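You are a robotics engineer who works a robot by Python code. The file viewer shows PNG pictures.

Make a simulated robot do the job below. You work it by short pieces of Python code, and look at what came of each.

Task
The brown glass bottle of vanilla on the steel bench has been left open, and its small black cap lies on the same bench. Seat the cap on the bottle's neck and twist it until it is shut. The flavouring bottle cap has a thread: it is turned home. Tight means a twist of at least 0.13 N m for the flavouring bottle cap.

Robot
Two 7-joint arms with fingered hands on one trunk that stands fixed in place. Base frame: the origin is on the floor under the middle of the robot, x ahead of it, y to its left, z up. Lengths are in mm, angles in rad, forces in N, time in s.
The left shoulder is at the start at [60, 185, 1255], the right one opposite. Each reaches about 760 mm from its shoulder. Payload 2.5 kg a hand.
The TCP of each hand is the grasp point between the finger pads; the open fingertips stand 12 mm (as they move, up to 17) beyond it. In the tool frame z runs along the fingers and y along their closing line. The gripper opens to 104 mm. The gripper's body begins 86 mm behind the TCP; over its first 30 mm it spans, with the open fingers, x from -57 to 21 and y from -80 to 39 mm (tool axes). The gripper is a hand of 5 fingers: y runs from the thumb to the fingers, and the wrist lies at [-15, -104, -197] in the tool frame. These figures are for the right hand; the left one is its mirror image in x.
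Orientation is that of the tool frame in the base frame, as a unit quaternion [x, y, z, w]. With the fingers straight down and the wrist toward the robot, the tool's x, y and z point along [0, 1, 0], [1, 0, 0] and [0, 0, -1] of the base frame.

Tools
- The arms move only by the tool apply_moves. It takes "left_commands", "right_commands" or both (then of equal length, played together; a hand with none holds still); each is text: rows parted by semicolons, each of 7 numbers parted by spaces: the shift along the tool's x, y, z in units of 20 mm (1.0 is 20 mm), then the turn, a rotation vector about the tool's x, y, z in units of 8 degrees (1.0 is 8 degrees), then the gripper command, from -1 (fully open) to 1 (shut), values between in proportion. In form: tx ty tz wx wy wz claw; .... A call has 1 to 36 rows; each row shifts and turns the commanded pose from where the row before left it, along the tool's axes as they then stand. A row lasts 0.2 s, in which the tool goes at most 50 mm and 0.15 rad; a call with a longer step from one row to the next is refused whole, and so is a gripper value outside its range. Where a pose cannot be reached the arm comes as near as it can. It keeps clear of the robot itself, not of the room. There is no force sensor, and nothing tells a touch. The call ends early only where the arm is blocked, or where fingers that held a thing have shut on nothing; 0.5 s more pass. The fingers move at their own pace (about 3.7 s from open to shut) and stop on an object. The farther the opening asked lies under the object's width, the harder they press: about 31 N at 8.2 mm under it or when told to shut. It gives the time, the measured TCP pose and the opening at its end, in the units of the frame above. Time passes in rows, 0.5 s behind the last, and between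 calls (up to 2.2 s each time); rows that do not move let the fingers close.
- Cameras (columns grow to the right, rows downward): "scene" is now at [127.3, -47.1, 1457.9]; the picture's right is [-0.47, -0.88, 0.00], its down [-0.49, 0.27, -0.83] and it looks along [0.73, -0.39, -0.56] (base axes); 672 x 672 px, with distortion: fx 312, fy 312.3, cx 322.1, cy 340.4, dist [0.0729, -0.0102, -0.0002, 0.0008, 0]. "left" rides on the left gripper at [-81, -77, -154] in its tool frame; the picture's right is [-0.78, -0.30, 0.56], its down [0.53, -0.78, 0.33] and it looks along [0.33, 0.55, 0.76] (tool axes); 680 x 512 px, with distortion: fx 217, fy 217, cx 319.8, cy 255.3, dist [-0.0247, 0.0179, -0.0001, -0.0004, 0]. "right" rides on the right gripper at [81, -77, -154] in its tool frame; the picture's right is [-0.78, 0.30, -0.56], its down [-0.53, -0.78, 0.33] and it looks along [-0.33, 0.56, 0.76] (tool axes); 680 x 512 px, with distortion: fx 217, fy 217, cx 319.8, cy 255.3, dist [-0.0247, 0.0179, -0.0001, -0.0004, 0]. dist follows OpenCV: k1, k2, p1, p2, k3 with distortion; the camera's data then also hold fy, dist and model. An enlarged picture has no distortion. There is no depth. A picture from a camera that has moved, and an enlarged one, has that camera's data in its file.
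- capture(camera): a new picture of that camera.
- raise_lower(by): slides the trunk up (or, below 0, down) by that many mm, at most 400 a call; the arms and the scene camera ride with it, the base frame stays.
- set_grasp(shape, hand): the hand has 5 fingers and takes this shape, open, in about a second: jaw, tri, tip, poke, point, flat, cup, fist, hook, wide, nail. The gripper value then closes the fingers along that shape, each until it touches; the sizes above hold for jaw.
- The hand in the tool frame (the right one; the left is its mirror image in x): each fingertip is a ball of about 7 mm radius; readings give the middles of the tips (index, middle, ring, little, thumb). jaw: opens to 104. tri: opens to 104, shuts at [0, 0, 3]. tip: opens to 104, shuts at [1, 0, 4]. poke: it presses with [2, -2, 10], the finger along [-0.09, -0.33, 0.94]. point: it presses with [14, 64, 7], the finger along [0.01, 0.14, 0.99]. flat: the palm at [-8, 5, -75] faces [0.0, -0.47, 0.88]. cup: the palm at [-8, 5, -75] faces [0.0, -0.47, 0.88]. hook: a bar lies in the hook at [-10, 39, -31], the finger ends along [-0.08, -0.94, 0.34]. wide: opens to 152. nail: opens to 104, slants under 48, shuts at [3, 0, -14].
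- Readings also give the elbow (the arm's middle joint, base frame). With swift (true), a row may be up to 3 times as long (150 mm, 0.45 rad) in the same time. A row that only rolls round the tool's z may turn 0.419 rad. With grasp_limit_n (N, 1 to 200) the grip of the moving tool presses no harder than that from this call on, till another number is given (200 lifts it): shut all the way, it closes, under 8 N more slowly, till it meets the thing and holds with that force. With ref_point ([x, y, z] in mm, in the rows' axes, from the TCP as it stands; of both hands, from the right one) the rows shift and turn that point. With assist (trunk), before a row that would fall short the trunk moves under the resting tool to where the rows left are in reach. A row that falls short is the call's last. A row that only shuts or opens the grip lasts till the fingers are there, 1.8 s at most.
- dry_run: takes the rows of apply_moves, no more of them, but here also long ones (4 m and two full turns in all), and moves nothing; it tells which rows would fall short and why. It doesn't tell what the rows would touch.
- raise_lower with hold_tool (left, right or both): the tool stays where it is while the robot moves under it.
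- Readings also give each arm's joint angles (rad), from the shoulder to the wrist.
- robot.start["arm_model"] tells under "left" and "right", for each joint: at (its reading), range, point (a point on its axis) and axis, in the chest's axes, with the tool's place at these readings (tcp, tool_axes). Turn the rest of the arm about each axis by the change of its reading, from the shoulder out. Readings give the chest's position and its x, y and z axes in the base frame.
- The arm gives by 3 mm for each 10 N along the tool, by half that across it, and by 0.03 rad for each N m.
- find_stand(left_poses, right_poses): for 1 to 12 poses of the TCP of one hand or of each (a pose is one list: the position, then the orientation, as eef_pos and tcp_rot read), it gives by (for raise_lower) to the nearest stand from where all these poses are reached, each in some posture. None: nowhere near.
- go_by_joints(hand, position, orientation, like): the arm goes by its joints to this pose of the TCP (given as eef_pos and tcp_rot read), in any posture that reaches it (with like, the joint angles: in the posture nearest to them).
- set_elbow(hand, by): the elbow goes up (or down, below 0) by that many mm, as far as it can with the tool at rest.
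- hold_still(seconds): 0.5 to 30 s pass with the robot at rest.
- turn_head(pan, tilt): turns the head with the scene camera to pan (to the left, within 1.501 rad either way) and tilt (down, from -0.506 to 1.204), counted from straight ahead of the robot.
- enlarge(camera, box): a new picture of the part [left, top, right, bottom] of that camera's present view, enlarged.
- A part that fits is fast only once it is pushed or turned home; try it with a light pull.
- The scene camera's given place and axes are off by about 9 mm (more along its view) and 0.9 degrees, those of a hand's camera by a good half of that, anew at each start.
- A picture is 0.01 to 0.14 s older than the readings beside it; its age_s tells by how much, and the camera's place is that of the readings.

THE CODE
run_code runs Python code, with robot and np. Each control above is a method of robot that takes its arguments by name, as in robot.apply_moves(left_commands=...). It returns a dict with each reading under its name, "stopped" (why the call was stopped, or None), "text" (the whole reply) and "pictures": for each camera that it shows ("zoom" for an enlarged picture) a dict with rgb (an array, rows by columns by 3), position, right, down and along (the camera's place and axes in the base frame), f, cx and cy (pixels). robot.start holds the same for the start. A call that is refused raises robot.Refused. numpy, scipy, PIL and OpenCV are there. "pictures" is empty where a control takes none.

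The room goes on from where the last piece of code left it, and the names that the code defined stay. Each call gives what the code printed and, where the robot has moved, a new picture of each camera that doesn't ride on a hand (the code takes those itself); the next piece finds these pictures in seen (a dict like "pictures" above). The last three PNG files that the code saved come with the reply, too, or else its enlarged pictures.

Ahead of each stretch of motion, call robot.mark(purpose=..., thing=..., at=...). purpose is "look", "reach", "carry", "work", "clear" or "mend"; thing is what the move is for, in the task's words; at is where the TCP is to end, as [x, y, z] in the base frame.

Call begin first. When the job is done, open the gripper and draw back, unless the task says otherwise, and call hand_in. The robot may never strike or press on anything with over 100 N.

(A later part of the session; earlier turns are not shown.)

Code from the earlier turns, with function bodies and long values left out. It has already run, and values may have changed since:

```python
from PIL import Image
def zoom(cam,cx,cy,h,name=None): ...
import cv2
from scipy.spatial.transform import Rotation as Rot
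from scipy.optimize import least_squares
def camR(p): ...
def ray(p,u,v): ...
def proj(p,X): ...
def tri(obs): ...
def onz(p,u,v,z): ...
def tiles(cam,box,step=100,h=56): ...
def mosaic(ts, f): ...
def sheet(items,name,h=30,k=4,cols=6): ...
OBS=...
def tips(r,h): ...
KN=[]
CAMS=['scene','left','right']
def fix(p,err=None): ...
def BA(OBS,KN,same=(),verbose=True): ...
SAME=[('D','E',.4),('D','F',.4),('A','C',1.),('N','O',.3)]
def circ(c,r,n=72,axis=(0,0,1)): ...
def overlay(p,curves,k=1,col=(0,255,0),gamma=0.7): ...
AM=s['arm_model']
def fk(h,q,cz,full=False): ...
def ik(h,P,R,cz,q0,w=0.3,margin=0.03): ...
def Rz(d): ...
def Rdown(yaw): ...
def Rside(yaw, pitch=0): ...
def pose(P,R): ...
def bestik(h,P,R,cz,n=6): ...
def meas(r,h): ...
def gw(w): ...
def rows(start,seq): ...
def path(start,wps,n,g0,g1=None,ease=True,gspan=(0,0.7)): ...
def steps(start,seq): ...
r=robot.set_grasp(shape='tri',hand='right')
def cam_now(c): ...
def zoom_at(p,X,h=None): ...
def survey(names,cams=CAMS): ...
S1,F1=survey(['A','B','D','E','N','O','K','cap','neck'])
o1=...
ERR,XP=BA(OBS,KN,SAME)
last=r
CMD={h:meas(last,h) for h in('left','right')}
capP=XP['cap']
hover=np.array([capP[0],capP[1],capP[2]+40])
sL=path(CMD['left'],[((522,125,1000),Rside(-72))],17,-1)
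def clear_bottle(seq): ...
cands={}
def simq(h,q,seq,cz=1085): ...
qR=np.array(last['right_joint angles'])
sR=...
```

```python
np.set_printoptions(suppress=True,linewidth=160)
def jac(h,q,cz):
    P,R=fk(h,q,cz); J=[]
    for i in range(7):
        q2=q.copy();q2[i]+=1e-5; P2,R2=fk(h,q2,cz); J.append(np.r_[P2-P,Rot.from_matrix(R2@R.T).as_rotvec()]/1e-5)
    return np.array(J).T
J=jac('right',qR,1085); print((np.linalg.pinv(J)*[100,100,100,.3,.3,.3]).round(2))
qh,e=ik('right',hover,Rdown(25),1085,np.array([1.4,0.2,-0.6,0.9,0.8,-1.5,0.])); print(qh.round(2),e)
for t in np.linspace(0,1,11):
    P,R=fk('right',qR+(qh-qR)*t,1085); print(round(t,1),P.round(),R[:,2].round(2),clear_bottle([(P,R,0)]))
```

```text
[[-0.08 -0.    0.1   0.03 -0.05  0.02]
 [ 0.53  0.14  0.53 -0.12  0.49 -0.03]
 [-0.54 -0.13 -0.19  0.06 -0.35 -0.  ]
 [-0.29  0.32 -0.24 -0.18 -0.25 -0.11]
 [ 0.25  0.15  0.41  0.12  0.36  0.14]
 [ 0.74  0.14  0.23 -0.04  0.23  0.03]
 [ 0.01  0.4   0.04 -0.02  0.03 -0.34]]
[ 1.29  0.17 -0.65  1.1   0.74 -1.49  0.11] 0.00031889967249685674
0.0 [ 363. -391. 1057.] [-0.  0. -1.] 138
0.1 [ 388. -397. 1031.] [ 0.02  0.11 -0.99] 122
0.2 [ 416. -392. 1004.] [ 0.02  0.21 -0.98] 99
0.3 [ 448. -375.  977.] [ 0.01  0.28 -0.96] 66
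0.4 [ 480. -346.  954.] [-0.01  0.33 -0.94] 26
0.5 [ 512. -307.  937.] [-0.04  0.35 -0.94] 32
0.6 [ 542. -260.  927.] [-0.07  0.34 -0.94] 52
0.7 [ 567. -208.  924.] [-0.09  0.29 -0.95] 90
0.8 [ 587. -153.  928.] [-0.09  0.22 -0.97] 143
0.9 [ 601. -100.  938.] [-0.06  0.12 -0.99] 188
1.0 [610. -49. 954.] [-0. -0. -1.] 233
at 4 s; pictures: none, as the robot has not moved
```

```python
def elbow_ik(h,q0,dz,cz=1085):
    P,R,pts=fk(h,q0,cz,True); lo,hi=np.array(AM[h]['range']).T
    def res(q):
        p,r,pp=fk(h,q,cz,True); return np.r_[p-P,200*Rot.from_matrix(r@R.T).as_rotvec(),0.05*(pp[3][2]-pts[3][2]-dz)]
    so=least_squares(res,np.clip(q0,lo+1e-3,hi-1e-3),bounds=(lo,hi)); return so.x,fk(h,so.x,cz,True)[2][3]
for dz in(-30,-60,-90):
    q,el=elbow_ik('right',qR,dz); print(dz,q.round(2),el.round())
    for nm in 'ac': print('  ',nm,simq('right',q,cands[nm])[[4,8,12,16]].round(2).tolist())
for w in ([((370,-370,975),Rdown(12)),((440,-230,962),Rdown(25)),((560,-90,958),Rdown(25))],
          [((400,-400,975),Rdown(20)),((440,-260,962),Rdown(35)),((560,-90,958),Rdown(30))],
          [((360,-250,985),Rdown(15)),((440,-130,965),Rdown(25))],
          [((470,-150,1040),Rdown(15))]):
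    sR=path(CMD['right'],w+[(hover,Rdown(25))],17,-1,gw(46))
    print(clear_bottle(sR),simq('right',qR,sR)[[4,8,16]].round(2).tolist())
    print(robot.dry_run(left_commands=rows(CMD['left'],sL),right_commands=rows(CMD['right'],sR))['text'].split('\n')[0])
```

```text
-30 [ 0.64  1.27  0.3   1.89  1.37 -1.94  0.24] [ 119. -445. 1038.]
   a [[1.13, 1.02, -0.21, 1.94, 1.25, -2.0, 0.43, 0.0], [1.32, 0.64, -0.53, 1.75, 1.03, -1.92, 0.46, 0.0], [1.35, 0.34, -0.73, 1.35, 0.87, -1.63, 0.31, 0.0], [1.33, 0.22, -0.78, 1.1, 0.84, -1.44, 0.16, 0.0]]
   c [[0.8, 1.11, -0.03, 2.07, 1.27, -1.87, 0.43, 0.0], [1.03, 0.74, -0.44, 1.96, 0.99, -1.84, 0.48, 0.0], [1.21, 0.38, -0.68, 1.48, 0.82, -1.63, 0.33, 0.0], [1.32, 0.2, -0.73, 1.1, 0.81, -1.46, 0.14, 0.0]]
-60 [ 0.7   1.21  0.3   1.9   1.31 -2.01  0.22] [ 133. -439. 1028.]
   a [[1.13, 1.02, -0.21, 1.94, 1.25, -2.01, 0.42, 0.0], [1.32, 0.64, -0.53, 1.75, 1.03, -1.92, 0.46, 0.0], [1.35, 0.34, -0.73, 1.35, 0.87, -1.63, 0.31, 0.0], [1.33, 0.22, -0.78, 1.1, 0.84, -1.44, 0.16, 0.0]]
   c [[0.79, 1.04, 0.02, 2.07, 1.22, -1.94, 0.41, 0.0], [1.01, 0.7, -0.4, 1.96, 0.96, -1.88, 0.46, 0.0], [1.19, 0.36, -0.64, 1.48, 0.78, -1.65, 0.31, 0.0], [1.3, 0.18, -0.69, 1.1, 0.77, -1.47, 0.13, 0.0]]
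-90 [ 0.7   1.21  0.3   1.9   1.31 -2.01  0.22] [ 133. -439. 1028.]
   a [[1.13, 1.02, -0.21, 1.94, 1.25, -2.01, 0.42, 0.0], [1.32, 0.64, -0.53, 1.75, 1.03, -1.92, 0.46, 0.0], [1.35, 0.34, -0.73, 1.35, 0.87, -1.63, 0.31, 0.0], [1.33, 0.22, -0.78, 1.1, 0.84, -1.44, 0.16, 0.0]]
   c [[0.79, 1.04, 0.02, 2.07, 1.22, -1.94, 0.41, 0.0], [1.01, 0.7, -0.4, 1.96, 0.96, -1.88, 0.46, 0.0], [1.19, 0.36, -0.64, 1.48, 0.78, -1.65, 0.31, 0.0], [1.3, 0.18, -0.69, 1.1, 0.77, -1.47, 0.13, 0.0]]
60 [[0.14, 1.15, 0.55, 2.02, 1.38, -1.71, 0.04, 0.0], [0.83, 0.87, -0.27, 2.0, 1.17, -1.72, 0.21, 0.0], [1.31, 0.19, -0.7, 1.1, 0.78, -1.47, 0.13, 0.0]]
every row is in reach
45 [[0.26, 1.27, 0.36, 1.74, 1.5, -1.6, -0.23, 0.0], [0.82, 0.95, -0.25, 1.88, 1.33, -1.65, -0.04, 0.0], [1.32, 0.2, -0.73, 1.1, 0.81, -1.45, 0.15, 0.0]]
every row is in reach
120 [[0.25, 1.37, 0.38, 2.23, 1.5, -1.61, 0.44, 0.0], [-0.42, 2.19, 0.57, 2.22, 1.63, -0.76, 0.74, 0.0], [-1.15, 2.57, 1.12, 1.47, 1.61, -0.67, 0.53, 45.7]]
right hand would fall short: row 14, 15, 16, 17 (row 14: joint 1, 2 at its end (1 is at the shoulder); short by 21.0 mm and 0.0 rad; another posture of the arm reaches the last pose; with assist the robot looks for a place from which the rows are in reach)
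89 [[-0.02, 1.88, 0.5, 2.05, 1.76, -1.26, 0.54, 0.0], [-0.45, 2.36, 0.72, 1.9, 1.88, -0.9, 0.65, 0.0], [-1.15, 2.57, 1.12, 1.47, 1.61, -0.67, 0.53, 45.7]]
right hand would fall short: row 14, 15, 16 (row 14: joint 1, 2 at its end (1 is at the shoulder); short by 34.0 mm and 0.035 rad; another posture of the arm reaches the last pose; with assist the robot looks for a place from which the rows are in reach)
at 4 s; pictures: scene
```

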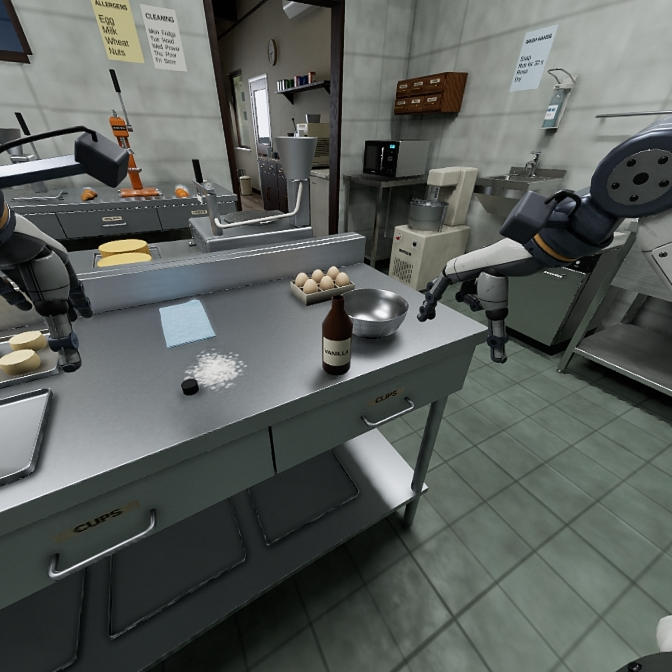

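```python
def go(L=None,R=None,dry=True,**kw):
    global last
    a={}
    if L: a['left_commands']=rows(CMD['left'],L)
    if R: a['right_commands']=rows(CMD['right'],R)
    if dry:
        t=robot.dry_run(**a)['text']
        if not t.startswith('every row is in reach'): print('NOT MOVED',t); return None
    r=robot.apply_moves(**a,**kw); last=r
    for h,sq in(('left',L),('right',R)):
        if sq: CMD[h]=(sq[-1][0].copy(),sq[-1][1].copy())
    print('stopped:',r['stopped'],'clock',r['clock'],'chest',r['chest position'],r['trunk travel left (down, up)'])
    report(r); return r
def report(r):
    for h in('left','right'):
        P,Rm=meas(r,h)
        print(h,'pos',P,'err',(P-CMD[h][0]).round(1),'roterr',Rot.from_matrix(Rm@CMD[h][1].T).as_rotvec().round(4),'w',r[h+'_gripper_width'],'q',r[h+'_joint angles']); print('   tips',r[h+'_fingertips'])
w=[((366,-368,978),Rdown(10)),((425,-215,963),Rdown(22)),((550,-85,958),Rdown(25))]
sR=path(CMD['right'],w+[(hover,Rdown(25))],18,-1,gw(46))
sL=path(CMD['left'],[((522,125,1000),Rside(-72))],18,-1)
print(clear_bottle(sR),steps(CMD['right'],sR),simq('right',qR,sR)[[4,8,17]].round(2).tolist())
robot.mark(purpose='reach',thing='black cap',at=[float(x) for x in capP.round()])
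if clear_bottle(sR)>65: r=go(sL,sR)
```

```text
80 (np.float64(43.7), np.float64(0.062)) [[0.13, 1.14, 0.58, 2.05, 1.36, -1.74, 0.09, 0.0], [0.78, 0.93, -0.23, 2.12, 1.19, -1.74, 0.33, 0.0], [1.31, 0.19, -0.72, 1.1, 0.8, -1.46, 0.14, 0.0]]
stopped: None clock 7.7 chest [0.2, -0.5, 1084.7] [-480.0, 460.0]
left pos [521.1 126.  999.8] err [-0.9  1.  -0.2] roterr [ 0.0005  0.0031 -0.0021] w 103.5 q [0.243, 0.45, 0.047, 1.946, 1.25, -0.742, 0.986]
   tips [[-6.1, 58.2, 3.0], [11.2, 59.3, 3.8], [27.6, 59.7, 0.1], [42.7, 56.7, -18.9], [-0.5, -59.3, 1.8]]
right pos [610.7 -48.5 954.6] err [0.4 0.6 0.7] roterr [ 0.0023 -0.0038 -0.0016] w 45.4 q [1.333, 0.216, -0.773, 1.098, 0.841, -1.435, 0.162]
   tips [[7.8, 30.2, 3.7], [-8.7, 30.3, 2.8], [-25.4, -7.3, -55.4], [-36.6, -9.1, -62.1], [0.1, -31.7, 3.0]]
at 8 s; pictures: scene
```

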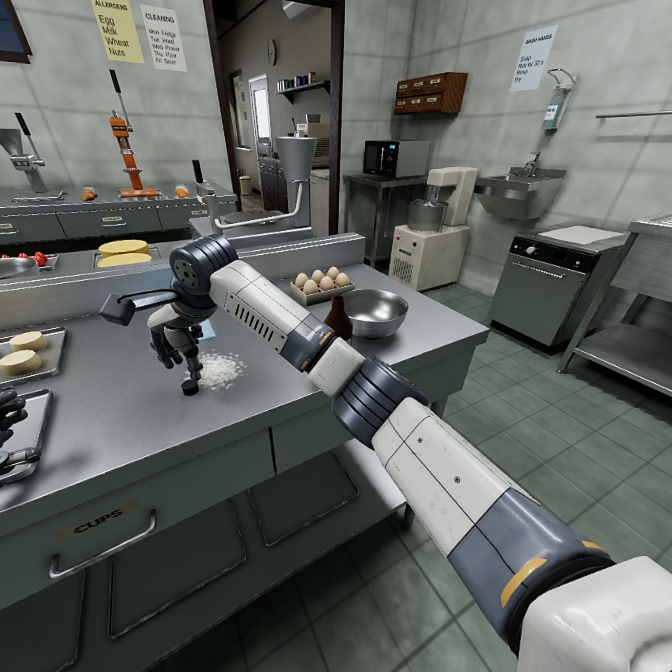

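```python
r2=last
S2,F2=survey(['A','B','D','N','cap','neck'],['left','right'])
sheet([(f"{i} {n} {z['cam']}",(255*(z['rgb']/255)**.7).astype(np.uint8),u,v) for i,(n,z,u,v) in enumerate(S2)],'s1',h=110,k=2,cols=4)
Image.fromarray(np.hstack([F2['left']['rgb'],F2['right']['rgb']])).save('s2.png')
F2['scene']=cam_now('scene')
zs=[zoom_at(F2[c],capP+[0,0,20],h) for c,h in(('scene',56),('left',50),('right',90))]
def tipc(p,r,h): 
    return [circ(X,7,24,axis=X-p['position']) for X in tips(r,h)[[0,1,4]]]
Image.fromarray(np.hstack([overlay(z,tipc(z,r2,'right')+[circ(capP,12)])[:513] for z in zs])).save('s3.png')
```

```text
at 8 s; pictures: s1.png, s2.png
```

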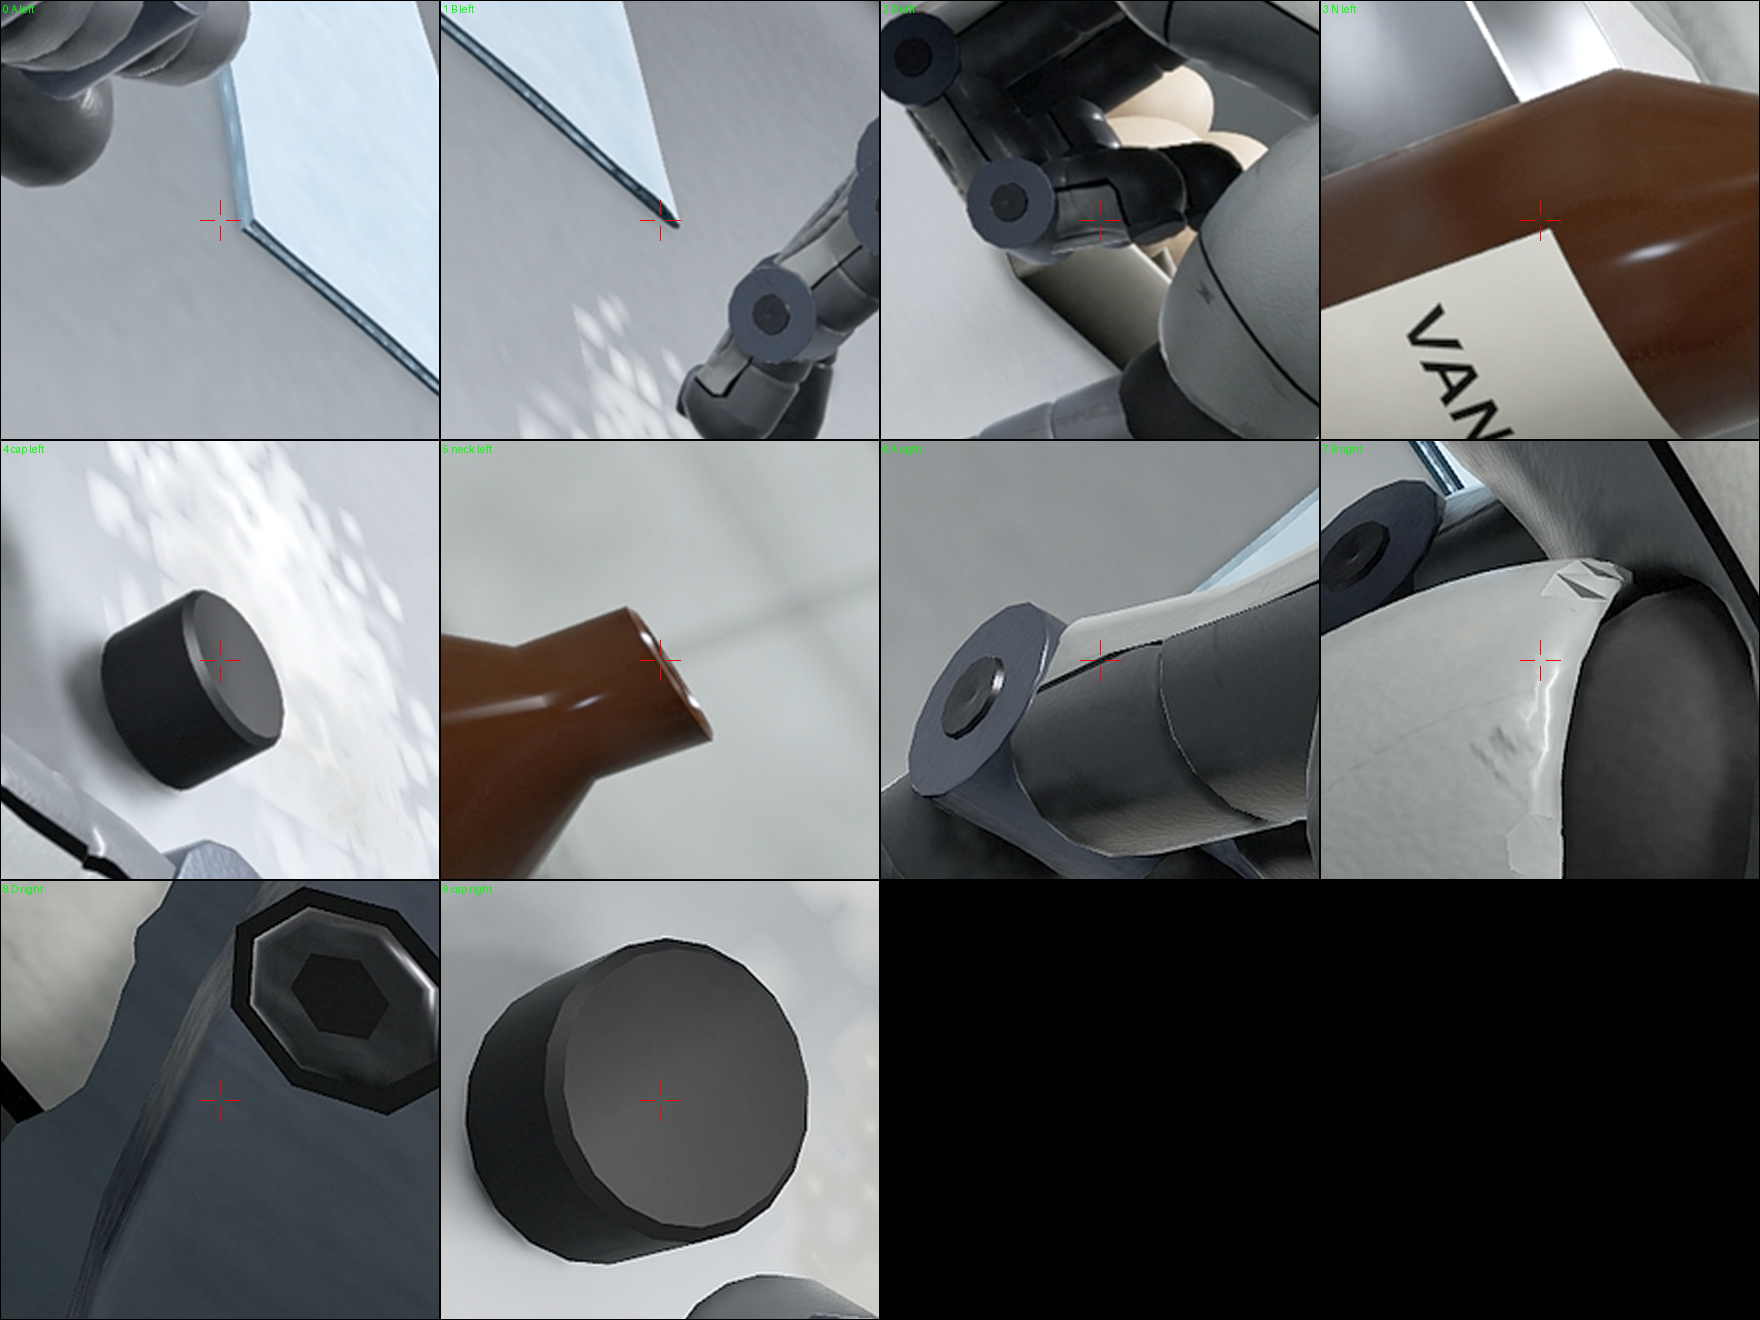

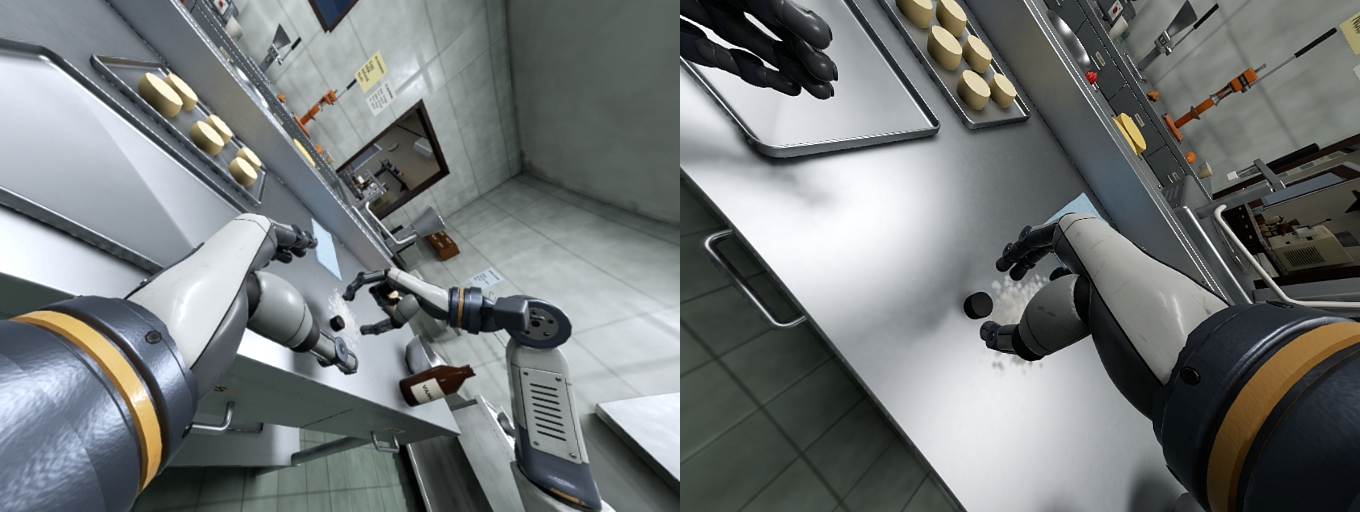

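```python
for i,o in {0:(23,12),1:(19,8),3:(9,8),4:(16,6),5:(11,12),9:(26,-13)}.items():
    n,z,u,v=S2[i]; OBS.append((n,z,u+o[0]/2,v+o[1]/2,1.0))
def skey(p): return (p['cam'],)+tuple(np.round(p['position'],1))
def BA2(OBS,KN,same=()):
    names=sorted({o[0] for o in OBS}); stands=sorted({skey(o[1]) for o in OBS})
    X0=[tri([(fix(p),u,v) for n,p,u,v,sg in OBS if n==nm])[0] for nm in names]; N=len(names)
    x0=np.r_[np.concatenate([ERR[c] for c in CAMS]),np.ravel(X0),np.zeros(6*len(stands))]
    Rc={id(o[1]):camR(o[1]) for o in list(OBS)+list(KN)}
    def pj(p,e,X):
        Y=Rot.from_rotvec(-e[3:]).apply((X-p['position'])@Rc[id(p)]-e[:3]); return Y[:2]/Y[2]*p['f']+(p['cx'],p['cy'])
    def res(x):
        err={c:x[6*i:6*i+6] for i,c in enumerate(CAMS)}; X=dict(zip(names,x[18:18+3*N].reshape(-1,3))); st=dict(zip(stands,x[18+3*N:].reshape(-1,6))); r=[]
        for n,p,u,v,sg in OBS: r+=list((pj(p,err[p['cam']]+st[skey(p)],X[n])-(u,v))/min(sg,1)/.7)
        for Xk,p,u,v,sg in KN: r+=list((pj(p,err[p['cam']],Xk)-(u,v))/sg)
        for c in CAMS:
            k=1 if c=='scene' else .55
            r+=list(err[c][:3]/(k*np.array([5,5,8])))+list(err[c][3:]/(k*0.01))
        for k,e in st.items(): r+=list(e[:3]/.7)+list(e[3:]/(.001 if k[0]=='scene' else .002))
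        for a,b,sg in same: r.append((X[a][2]-X[b][2])/sg)
        return np.array(r)
    sc=[1,1,1,.002,.002,.002]
    sol=least_squares(res,x0,x_scale=np.r_[np.tile(sc,3),np.ones(3*N),np.tile(sc,len(stands))],max_nfev=15)
    sd=np.sqrt(np.diag(np.linalg.inv(sol.jac.T@sol.jac)))
    err={c:sol.x[6*i:6*i+6] for i,c in enumerate(CAMS)}; X=dict(zip(names,sol.x[18:18+3*N].reshape(-1,3)))
    for i,c in enumerate(CAMS): print(c,err[c][:3].round(1),np.degrees(err[c][3:]).round(2),'sd',sd[6*i:6*i+3].round(1),np.degrees(sd[6*i+3:6*i+6]).round(2))
    for i,n in enumerate(names):
        if n in('A','N','O','cap','neck'): print(n,X[n].round(1),sd[18+3*i:21+3*i].round(1))
    for k,e in zip(stands,sol.x[18+3*N:].reshape(-1,6)): print(k[0],np.array(k[1:]),e[:3].round(1),(e[3:]*1000).round(1))
    print('rms',np.sqrt(np.mean(sol.fun**2)),np.abs(sol.fun).max())
    return err,X
ERR,XP=BA2(OBS,KN,SAME)
capP=XP['cap']
Image.fromarray(np.hstack([overlay(z,tipc(z,r2,'right')+[circ(capP,12)])[:513] for z in zs[1:]])).save('s3.png')
```

```text
scene [5.5 1.3 8.4] [0.79 0.01 0.1 ] sd [1.  0.9 0.9] [0.11 0.1  0.09]
left [-1.9  2.5 -7.7] [-0.01 -0.08  0.16] sd [0.8 0.8 1. ] [0.11 0.12 0.1 ]
right [-1.3  0.6  0.4] [ 0.23 -0.35  0.35] sd [0.7 0.7 1. ] [0.11 0.13 0.11]
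A [770.  -29.1 899.4] [1.4 0.7 1. ]
N [ 545.9 -282.4  978.3] [1.  0.7 0.9]
O [ 521.  -324.6  978.3] [1.  0.8 0.9]
cap [610.3 -50.4 916.2] [1.  0.6 0.9]
neck [ 545.4 -310.6 1048.6] [1.  0.7 0.9]
left [ 401.8  247.8 1080.9] [-0.1 -0.5 -0.8] [-0.2 -1.3  0.2]
left [ 453.5  -40.9 1245.3] [ 0.1 -0.4  0.2] [1.4 0.3 0.2]
left [ 454.   -41.9 1415.6] [-0.2  0.5  0.4] [-0.2  0.9 -0. ]
right [ 284.6 -309.2 1209.3] [ 0.3 -0.6  0.4] [ 1.8 -0.4  0.9]
right [ 285.4 -309.1 1378.8] [-0.1  0.1 -0.3] [-0.2  0.2 -0.2]
right [ 506.4   -7.6 1107.7] [-0.2  0.8 -0.2] [-1.5 -0.4 -0. ]
scene [ 127.2  -47.1 1286.3] [0.3 0.  0.3] [ 0.4 -0.   0.2]
scene [ 127.3  -47.1 1457.9] [ 0.1 -0.2 -0. ] [-0.1  0.3  0. ]
rms 0.5057344967459766 1.7613245818756273
at 8 s; pictures: s3.png
```

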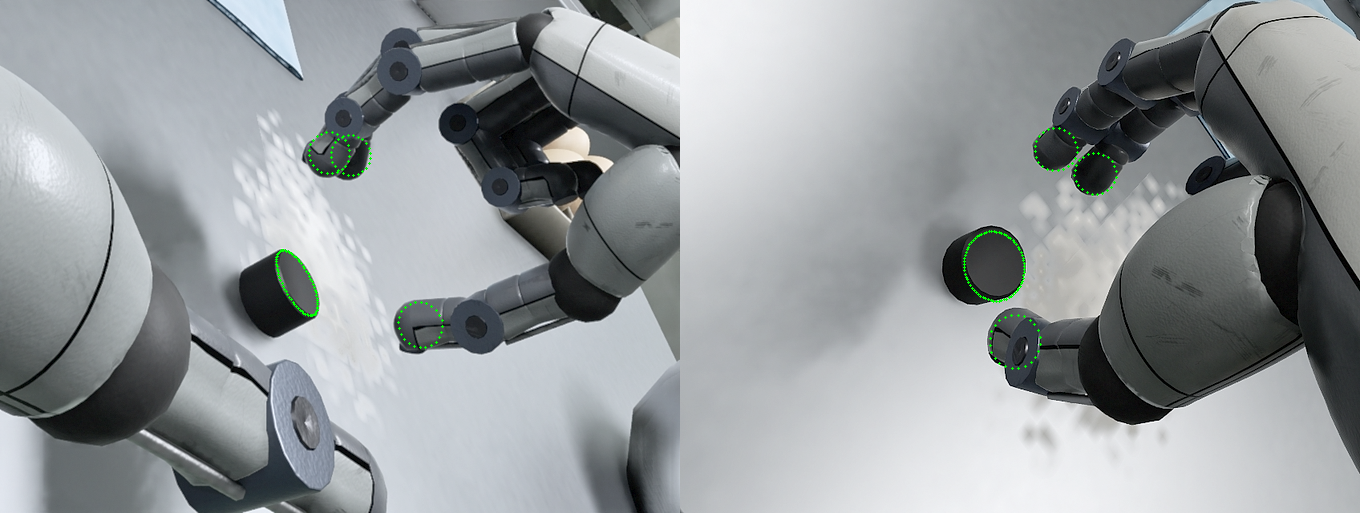

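```python
gp=np.array([610.0,-50.5,912.7])
robot.mark(purpose='reach',thing='black cap',at=gp.tolist())
sR=path(CMD['right'],[(gp,Rdown(25))],5,gw(46),gw(38))
sR+=[(gp,Rdown(25),1.0)]
r=go(R=sR,grasp_limit_n=14)
r3=r
def look(X,hs=(44,70),cams=('left','right')):
    out=[]
    for c,h in zip(cams,hs):
        p=cam_now(c); out.append(zoom_at(p,X,h))
    return out
zs=look(capP)
Image.fromarray(np.hstack([overlay(z,[circ(capP,12),circ(capP-[0,0,15.5],12.9)])[:513] for z in zs])).save('s3.png')
```

```text
stopped: None clock 10.4 chest [0.2, -0.5, 1084.7] [-480.0, 460.0]
left pos [521.1 126.  999.8] err [-0.9  1.  -0.2] roterr [ 0.0005  0.0031 -0.0021] w 103.5 q [0.243, 0.452, 0.047, 1.946, 1.25, -0.744, 0.988]
   tips [[-6.1, 58.2, 3.0], [11.2, 59.3, 3.8], [27.6, 59.7, 0.1], [42.7, 56.7, -18.9], [-0.5, -59.3, 1.8]]
right pos [610.9 -51.9 913.7] err [ 0.9 -1.4  1. ] roterr [ 0.0006 -0.0028 -0.0016] w 18.9 q [1.237, 0.237, -0.785, 1.134, 0.812, -1.365, 0.166]
   tips [[8.1, 17.2, 4.2], [-8.9, 14.2, 4.4], [-24.9, -6.5, -59.8], [-36.1, -8.4, -64.7], [1.0, -17.3, 3.0]]
at 10 s; pictures: scene, s3.png
```

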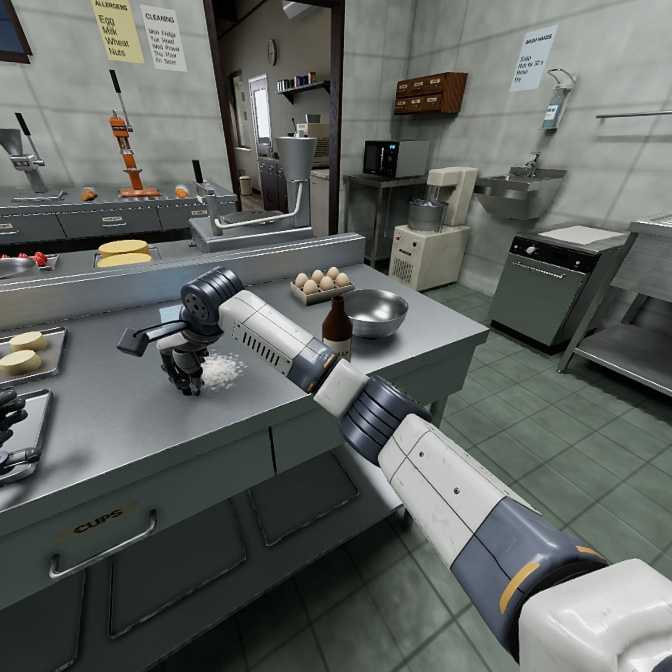

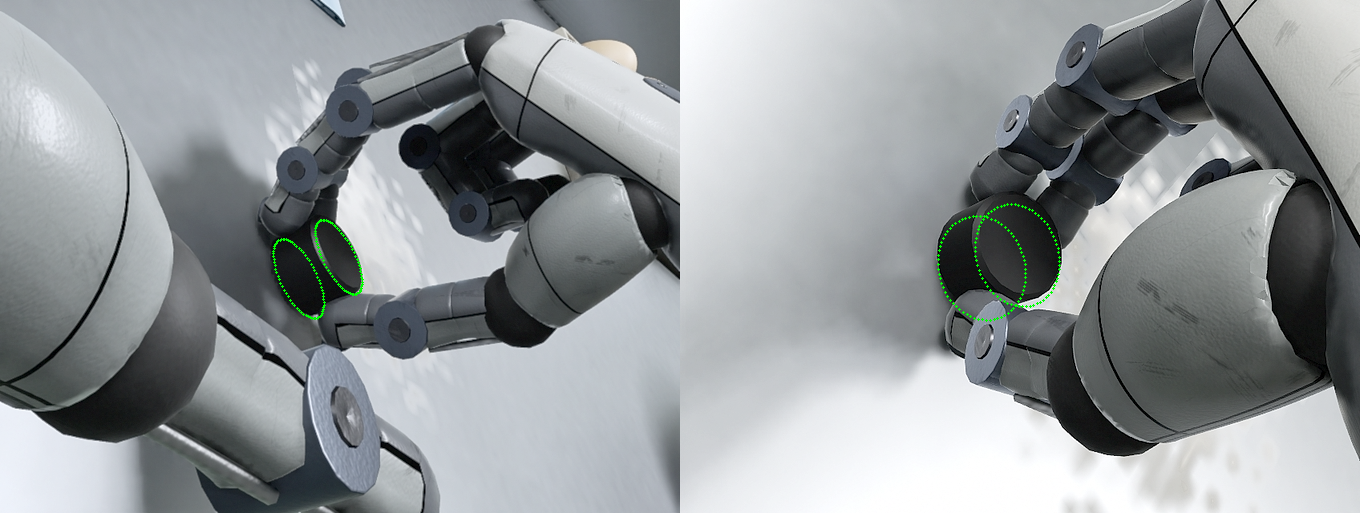

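```python
NK=XP['neck'].copy()
RL=Rside(-82); gL=np.array([NK[0],NK[1],974.])-1.0*RL[:,2]
hv=NK+[0,0,34]
sR=path(CMD['right'],[((609,-56,965),Rdown(26)),((590,-140,1058),Rdown(33)),((562,-245,1086),Rdown(41)),(hv,Rdown(45))],17,1.0)
sL=[(CMD['left'][0],CMD['left'][1],-1)]*3+path(CMD['left'],[(gL-130*RL[:,2]+[0,0,3],RL),(gL-60*RL[:,2],RL),(gL,RL)],20,-1,gw(86),gspan=(0.6,1))
sR+=[sR[-1]]*(len(sL)-len(sR))
print(steps(CMD['right'],sR),steps(CMD['left'],sL))
qa=simq('right',np.array(last['right_joint angles']),sR); qb=simq('left',np.array(last['left_joint angles']),sL)
print(qa[::4].round(2)); print(qb[::4].round(2),qb[-1].round(2))
def body(h,q):
    P,R,p=fk(h,q,1085,True); sx=1 if h=='right' else -1
    seg=lambda a,b:np.linspace(a,b,8)
    return np.vstack([seg(p[1],p[3]),seg(p[3],p[5]),seg(p[5],P),[P+R@[81*sx,-77,-165]],[P+R@[0,60,0]],[P+R@[0,-60,0]]])
print([round(np.linalg.norm(body('right',a[:7])[:,None]-body('left',b[:7])[None],axis=2).min()) for a,b in zip(qa,qb)])
print([round(np.linalg.norm(body('right',a[:7])[:18]-NK,axis=1).min()) for a in qa])
print(robot.dry_run(left_commands=rows(CMD['left'],sL),right_commands=rows(CMD['right'],sR))['text'])
```

```text
(np.float64(31.2), np.float64(0.035)) (np.float64(29.5), np.float64(0.017))
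[[ 1.25  0.24 -0.78  1.13  0.82 -1.38  0.16  0.  ]
 [ 1.41  0.24 -0.73  1.07  0.91 -1.51  0.08  0.  ]
 [ 1.55  0.39 -0.62  1.01  1.07 -1.67 -0.19  0.  ]
 [ 1.63  0.57 -0.55  0.86  1.19 -1.8  -0.54  0.  ]
 [ 1.67  0.63 -0.54  0.72  1.21 -1.84 -0.74  0.  ]
 [ 1.67  0.63 -0.54  0.72  1.21 -1.84 -0.74  0.  ]]
[[ 0.24  0.45  0.05  1.94  1.25 -0.74  0.98  0.  ]
 [ 0.25  0.43  0.02  1.95  1.21 -0.73  1.    0.  ]
 [ 0.3   0.23 -0.16  1.95  0.94 -0.72  1.09  0.  ]
 [ 0.36 -0.04 -0.34  1.8   0.67 -0.67  1.1   0.  ]
 [ 0.46 -0.31 -0.46  1.48  0.5  -0.52  1.08  0.  ]
 [ 0.73 -0.4  -0.7   1.03  0.08 -0.25  1.71  0.  ]] [ 0.8  -0.4  -0.78  0.95 -0.12 -0.22  2.01  0.  ]
[148, 154, 167, 183, 189, 189, 190, 188, 183, 180, 179, 178, 174, 167, 156, 142, 127, 116, 110, 110, 109, 109, 109]
[187, 188, 189, 192, 193, 193, 194, 195, 196, 199, 204, 210, 212, 216, 219, 222, 222, 222, 222, 222, 222, 222, 222]
every row is in reach
left fingertips at the last pose, as now bent (base frame): [[602.0, -305.0, 979.0], [603.0, -306.0, 962.0], [603.0, -301.0, 945.0], [598.0, -283.0, 930.0], [486.0, -320.0, 973.0]]
right fingertips at the last pose, as now bent (base frame): [[552.0, -293.0, 1079.0], [562.0, -308.0, 1079.0], [558.0, -334.0, 1142.0], [565.0, -342.0, 1147.0], [533.0, -323.0, 1079.0]]
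at 10 s; pictures: scene
```

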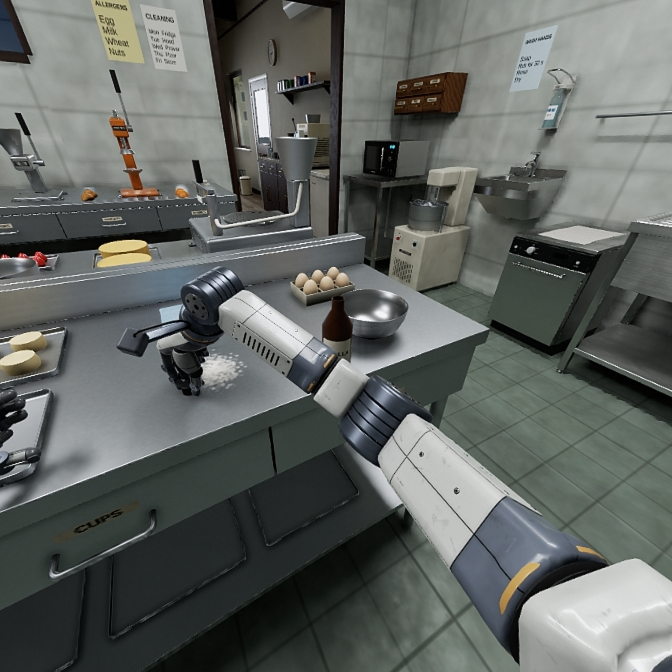

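```python
robot.mark(purpose='carry',thing='black cap to the neck of the vanilla bottle',at=[float(x) for x in hv.round()])
r=go(sL,sR,dry=False); r4=r
F4={c:cam_now(c) for c in CAMS}
Image.fromarray(np.hstack([F4['left']['rgb'],F4['right']['rgb']])).save('s2.png')
zs4=[zoom_at(F4[c],NK+[0,0,16],h) for c,h in(('left',44),('right',44),('scene',56))]
mod=[circ(NK,11),circ(NK-[0,0,20],11)]
for i,z in enumerate(zs4): print(z['rgb'].shape)
Image.fromarray(np.hstack([overlay(z,mod)[-513:] if z['cam']!='scene' else overlay(z,mod)[80:593] for z in zs4])).save('s3.png')
```

```text
stopped: stopped in row 8 (right hand): the held thing left the tool; the commanded pose is now the measured one clock 12.6 chest [0.2, -0.6, 1084.7] [-480.0, 460.0]
left pos [522.5  54.5 994.2] err [-22.7 364.1  20.2] roterr [-0.0008 -0.0031  0.1323] w 103.5 q [0.281, 0.314, -0.103, 1.965, 1.033, -0.716, 1.07]
   tips [[-6.1, 58.2, 3.0], [11.2, 59.3, 3.8], [27.6, 59.7, 0.1], [42.7, 56.7, -18.9], [-0.5, -59.3, 1.8]]
right pos [ 592.8 -128.9 1051.9] err [ 47.4 181.7 -30.7] roterr [ 0.0052  0.0022 -0.2234] w 0.2 q [1.515, 0.346, -0.632, 1.035, 1.021, -1.644, -0.108]
   tips [[9.2, 5.5, 4.1], [-9.7, 4.2, 4.6], [-25.0, -7.2, -55.8], [-36.5, -8.7, -62.3], [-0.3, -6.5, 4.2]]
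(513, 680, 3)
Traceback (most recent call last):
  File "code28", line 8, in <module>
    for i,z in enumerate(zs4): print(z['rgb'].shape)
                                     ~^^^^^^^
TypeError: 'NoneType' object is not subscriptable
at 14 s; pictures: scene, s2.png
```

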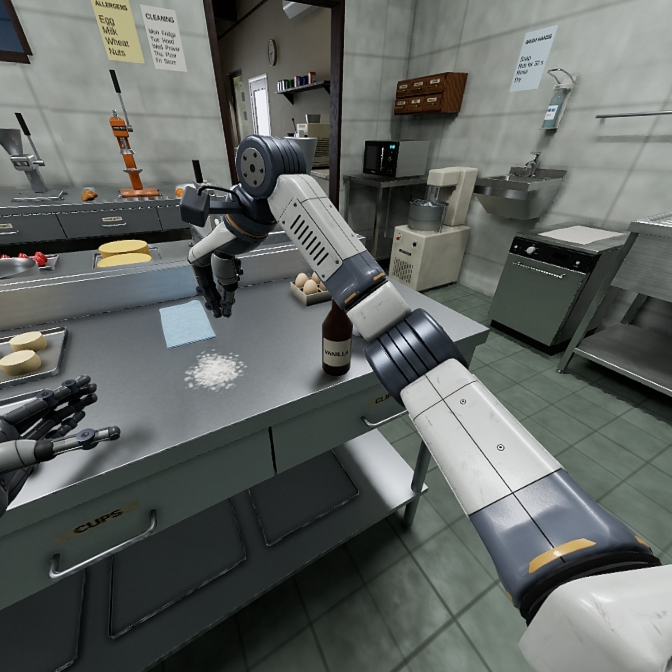

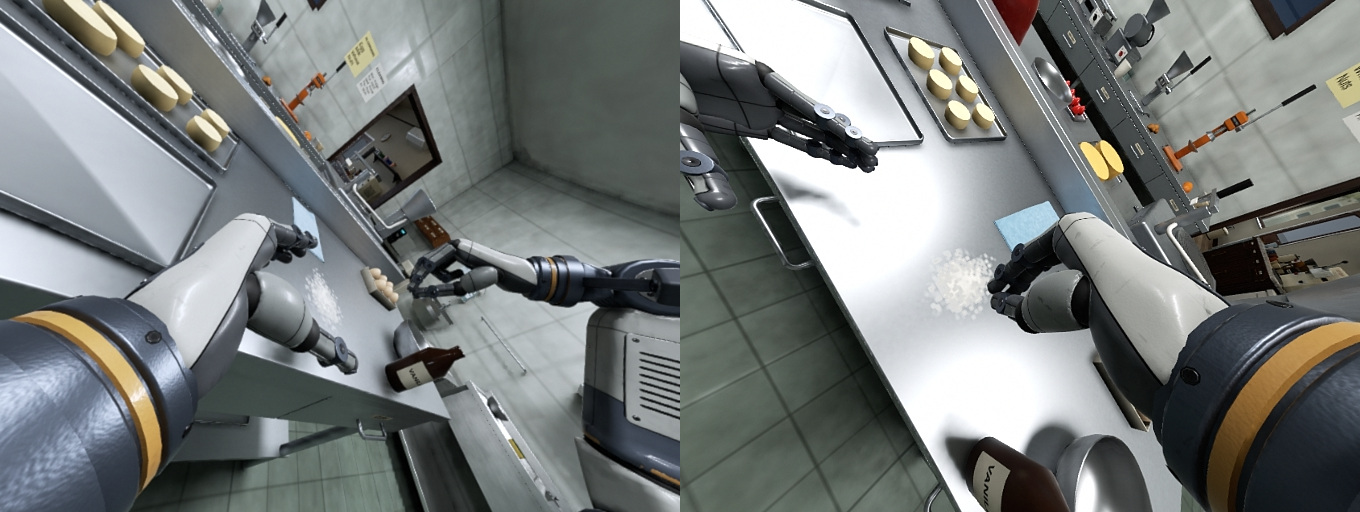

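```python
CMD={h:meas(last,h) for h in('left','right')}
F5={c:cam_now(c) for c in CAMS}
for c,n in zip(CAMS,('s1','s2','s3')):
    Image.fromarray((255*(cv2.resize(F5[c]['rgb'],None,fx=2,fy=2,interpolation=cv2.INTER_CUBIC)/255)**.7).astype(np.uint8)).save(n+'.png')
```

```text
at 14 s; pictures: s1.png, s2.png, s3.png
```

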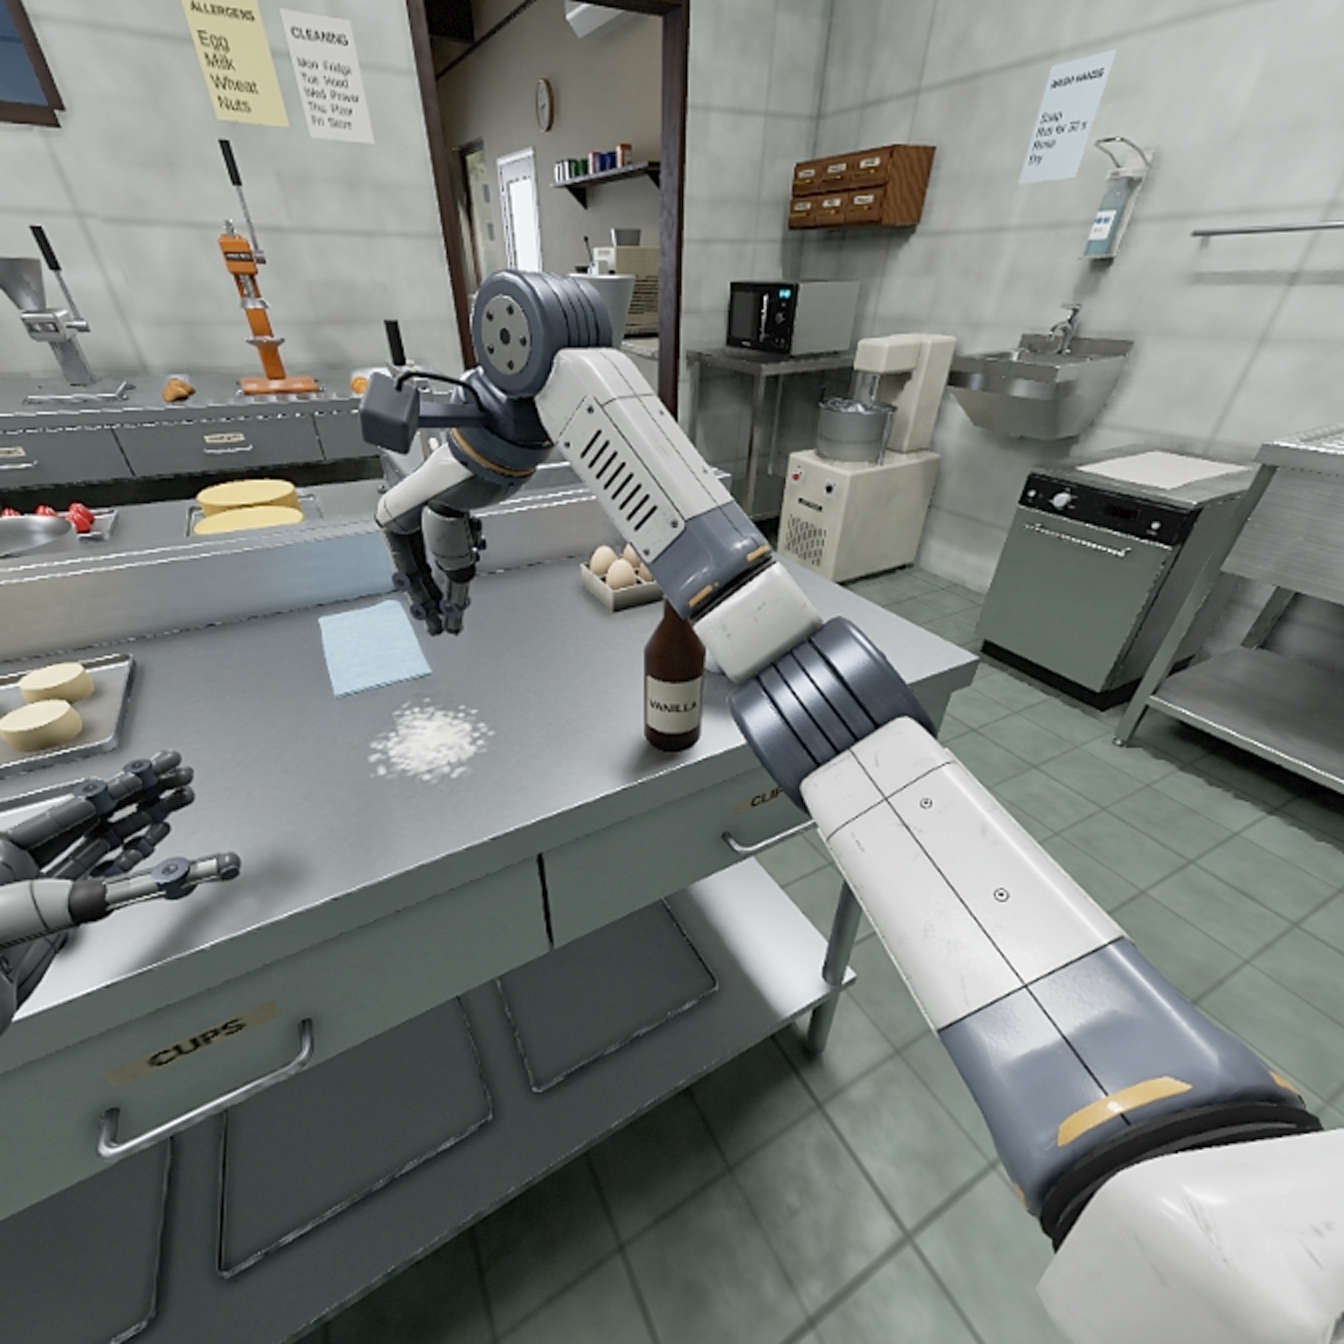

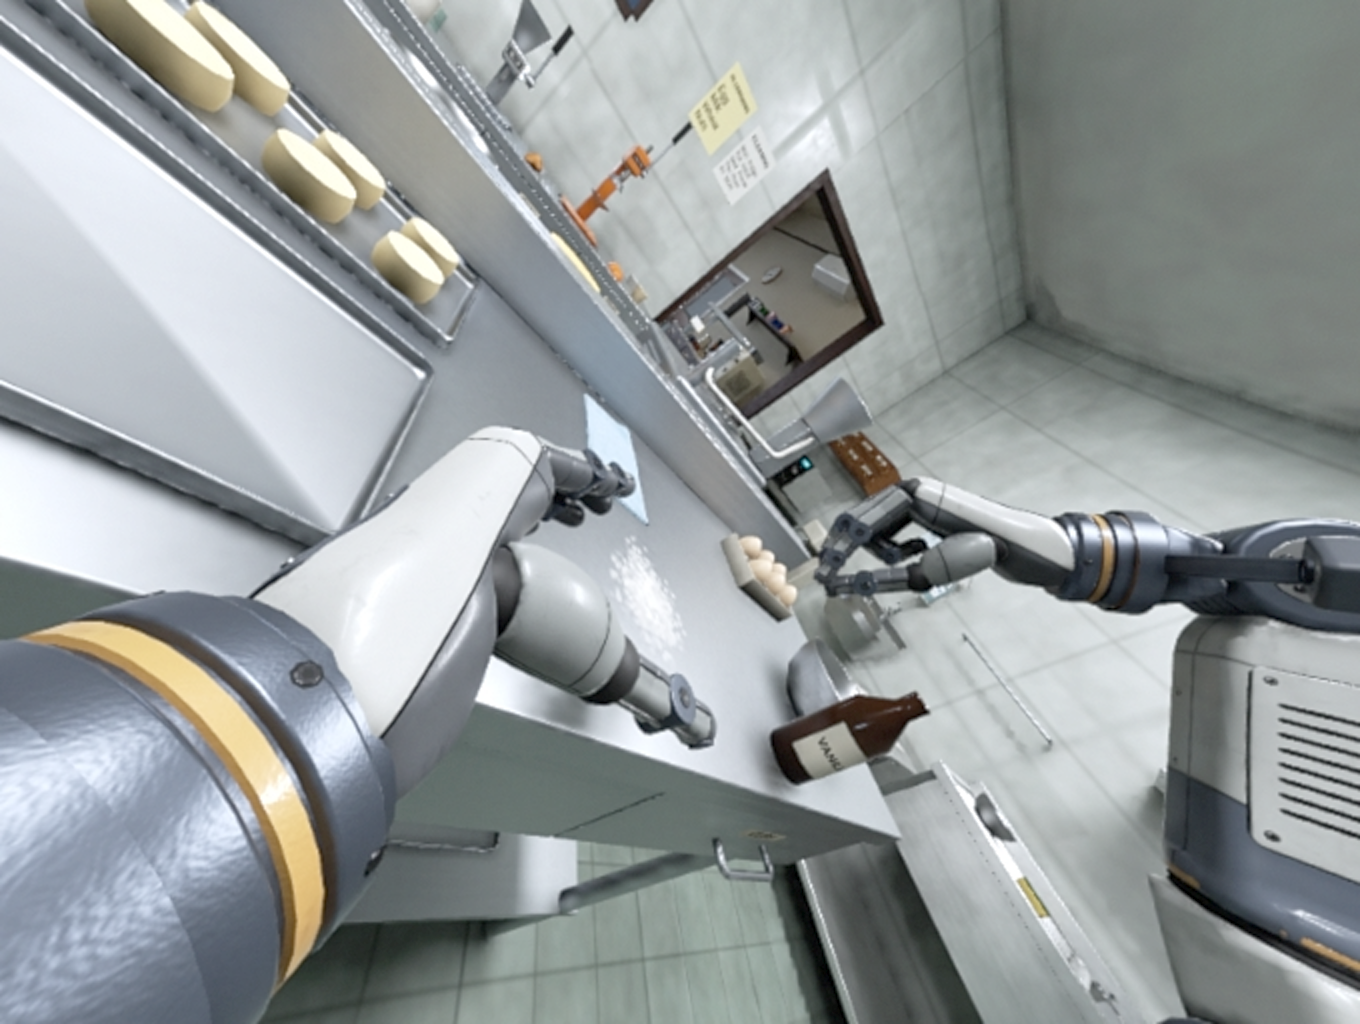

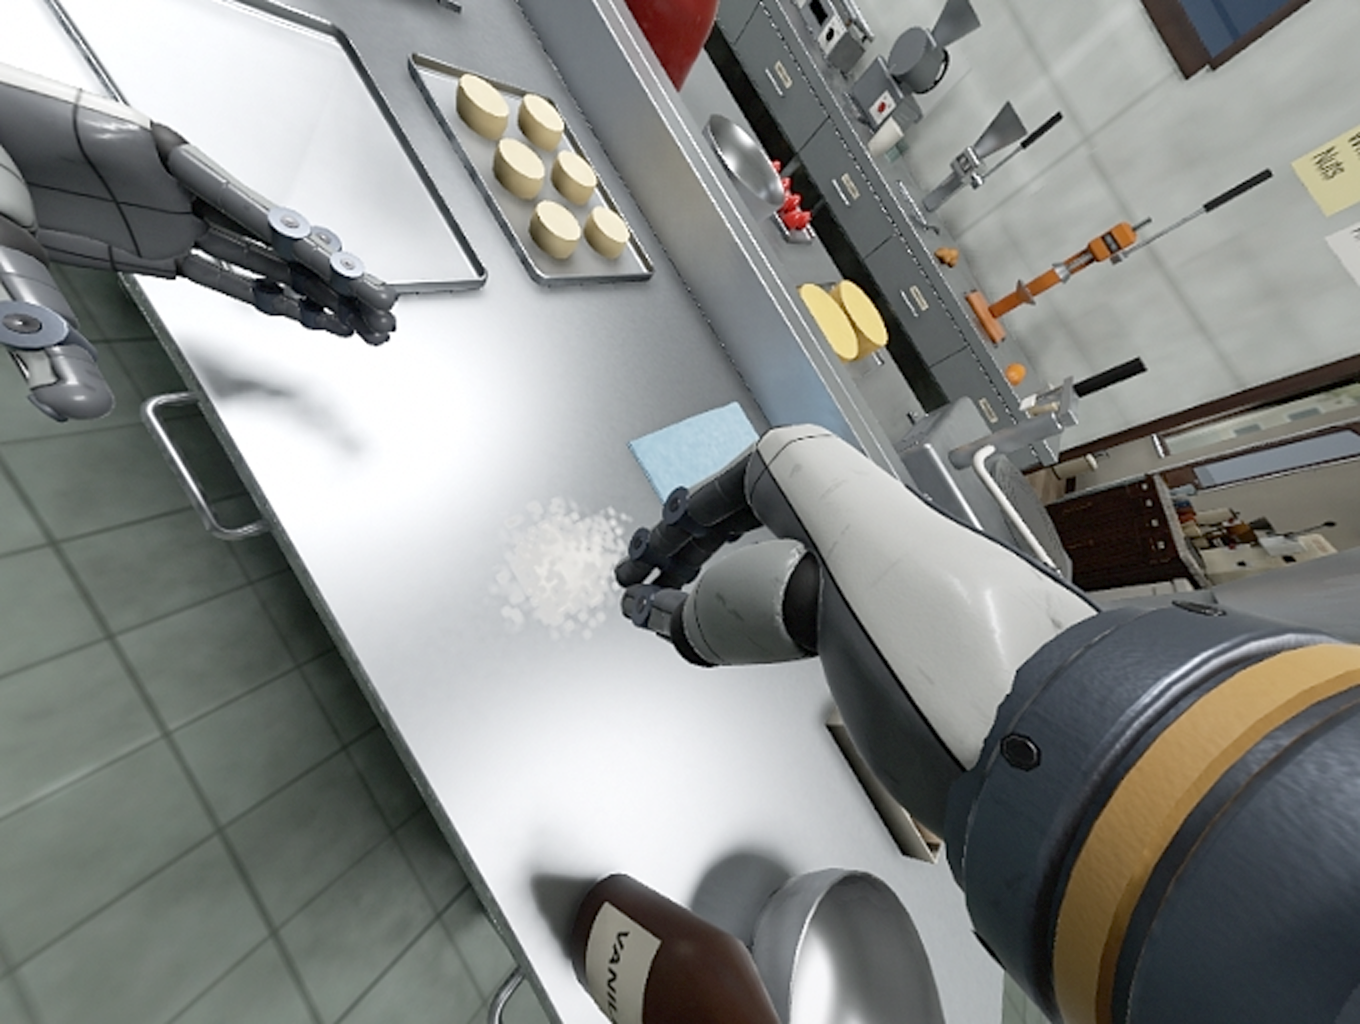

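```python
a=[zoom('left',440,285,60),zoom('left',395,320,70),zoom('scene',220,280,56),zoom('right',430,440,70)]
g=lambda im:(255*(im/255)**.7).astype(np.uint8)
Image.fromarray(np.vstack([np.hstack([g(a[0]['rgb'])[:512,:672],g(a[1]['rgb'])[:512,:672]]),np.hstack([g(a[2]['rgb'])[80:592],g(a[3]['rgb'])[:512,:672]])])).save('s1.png')
d=np.abs(cv2.GaussianBlur(F5['scene']['rgb'],(3,3),0).astype(int)-cv2.GaussianBlur(F1['scene']['rgb'],(3,3),0)).clip(0,63).astype(np.uint8)*4
Image.fromarray(d).resize((1008,1008)).save('s2.png')
```

```text
at 14 s; pictures: s1.png, s2.png
```

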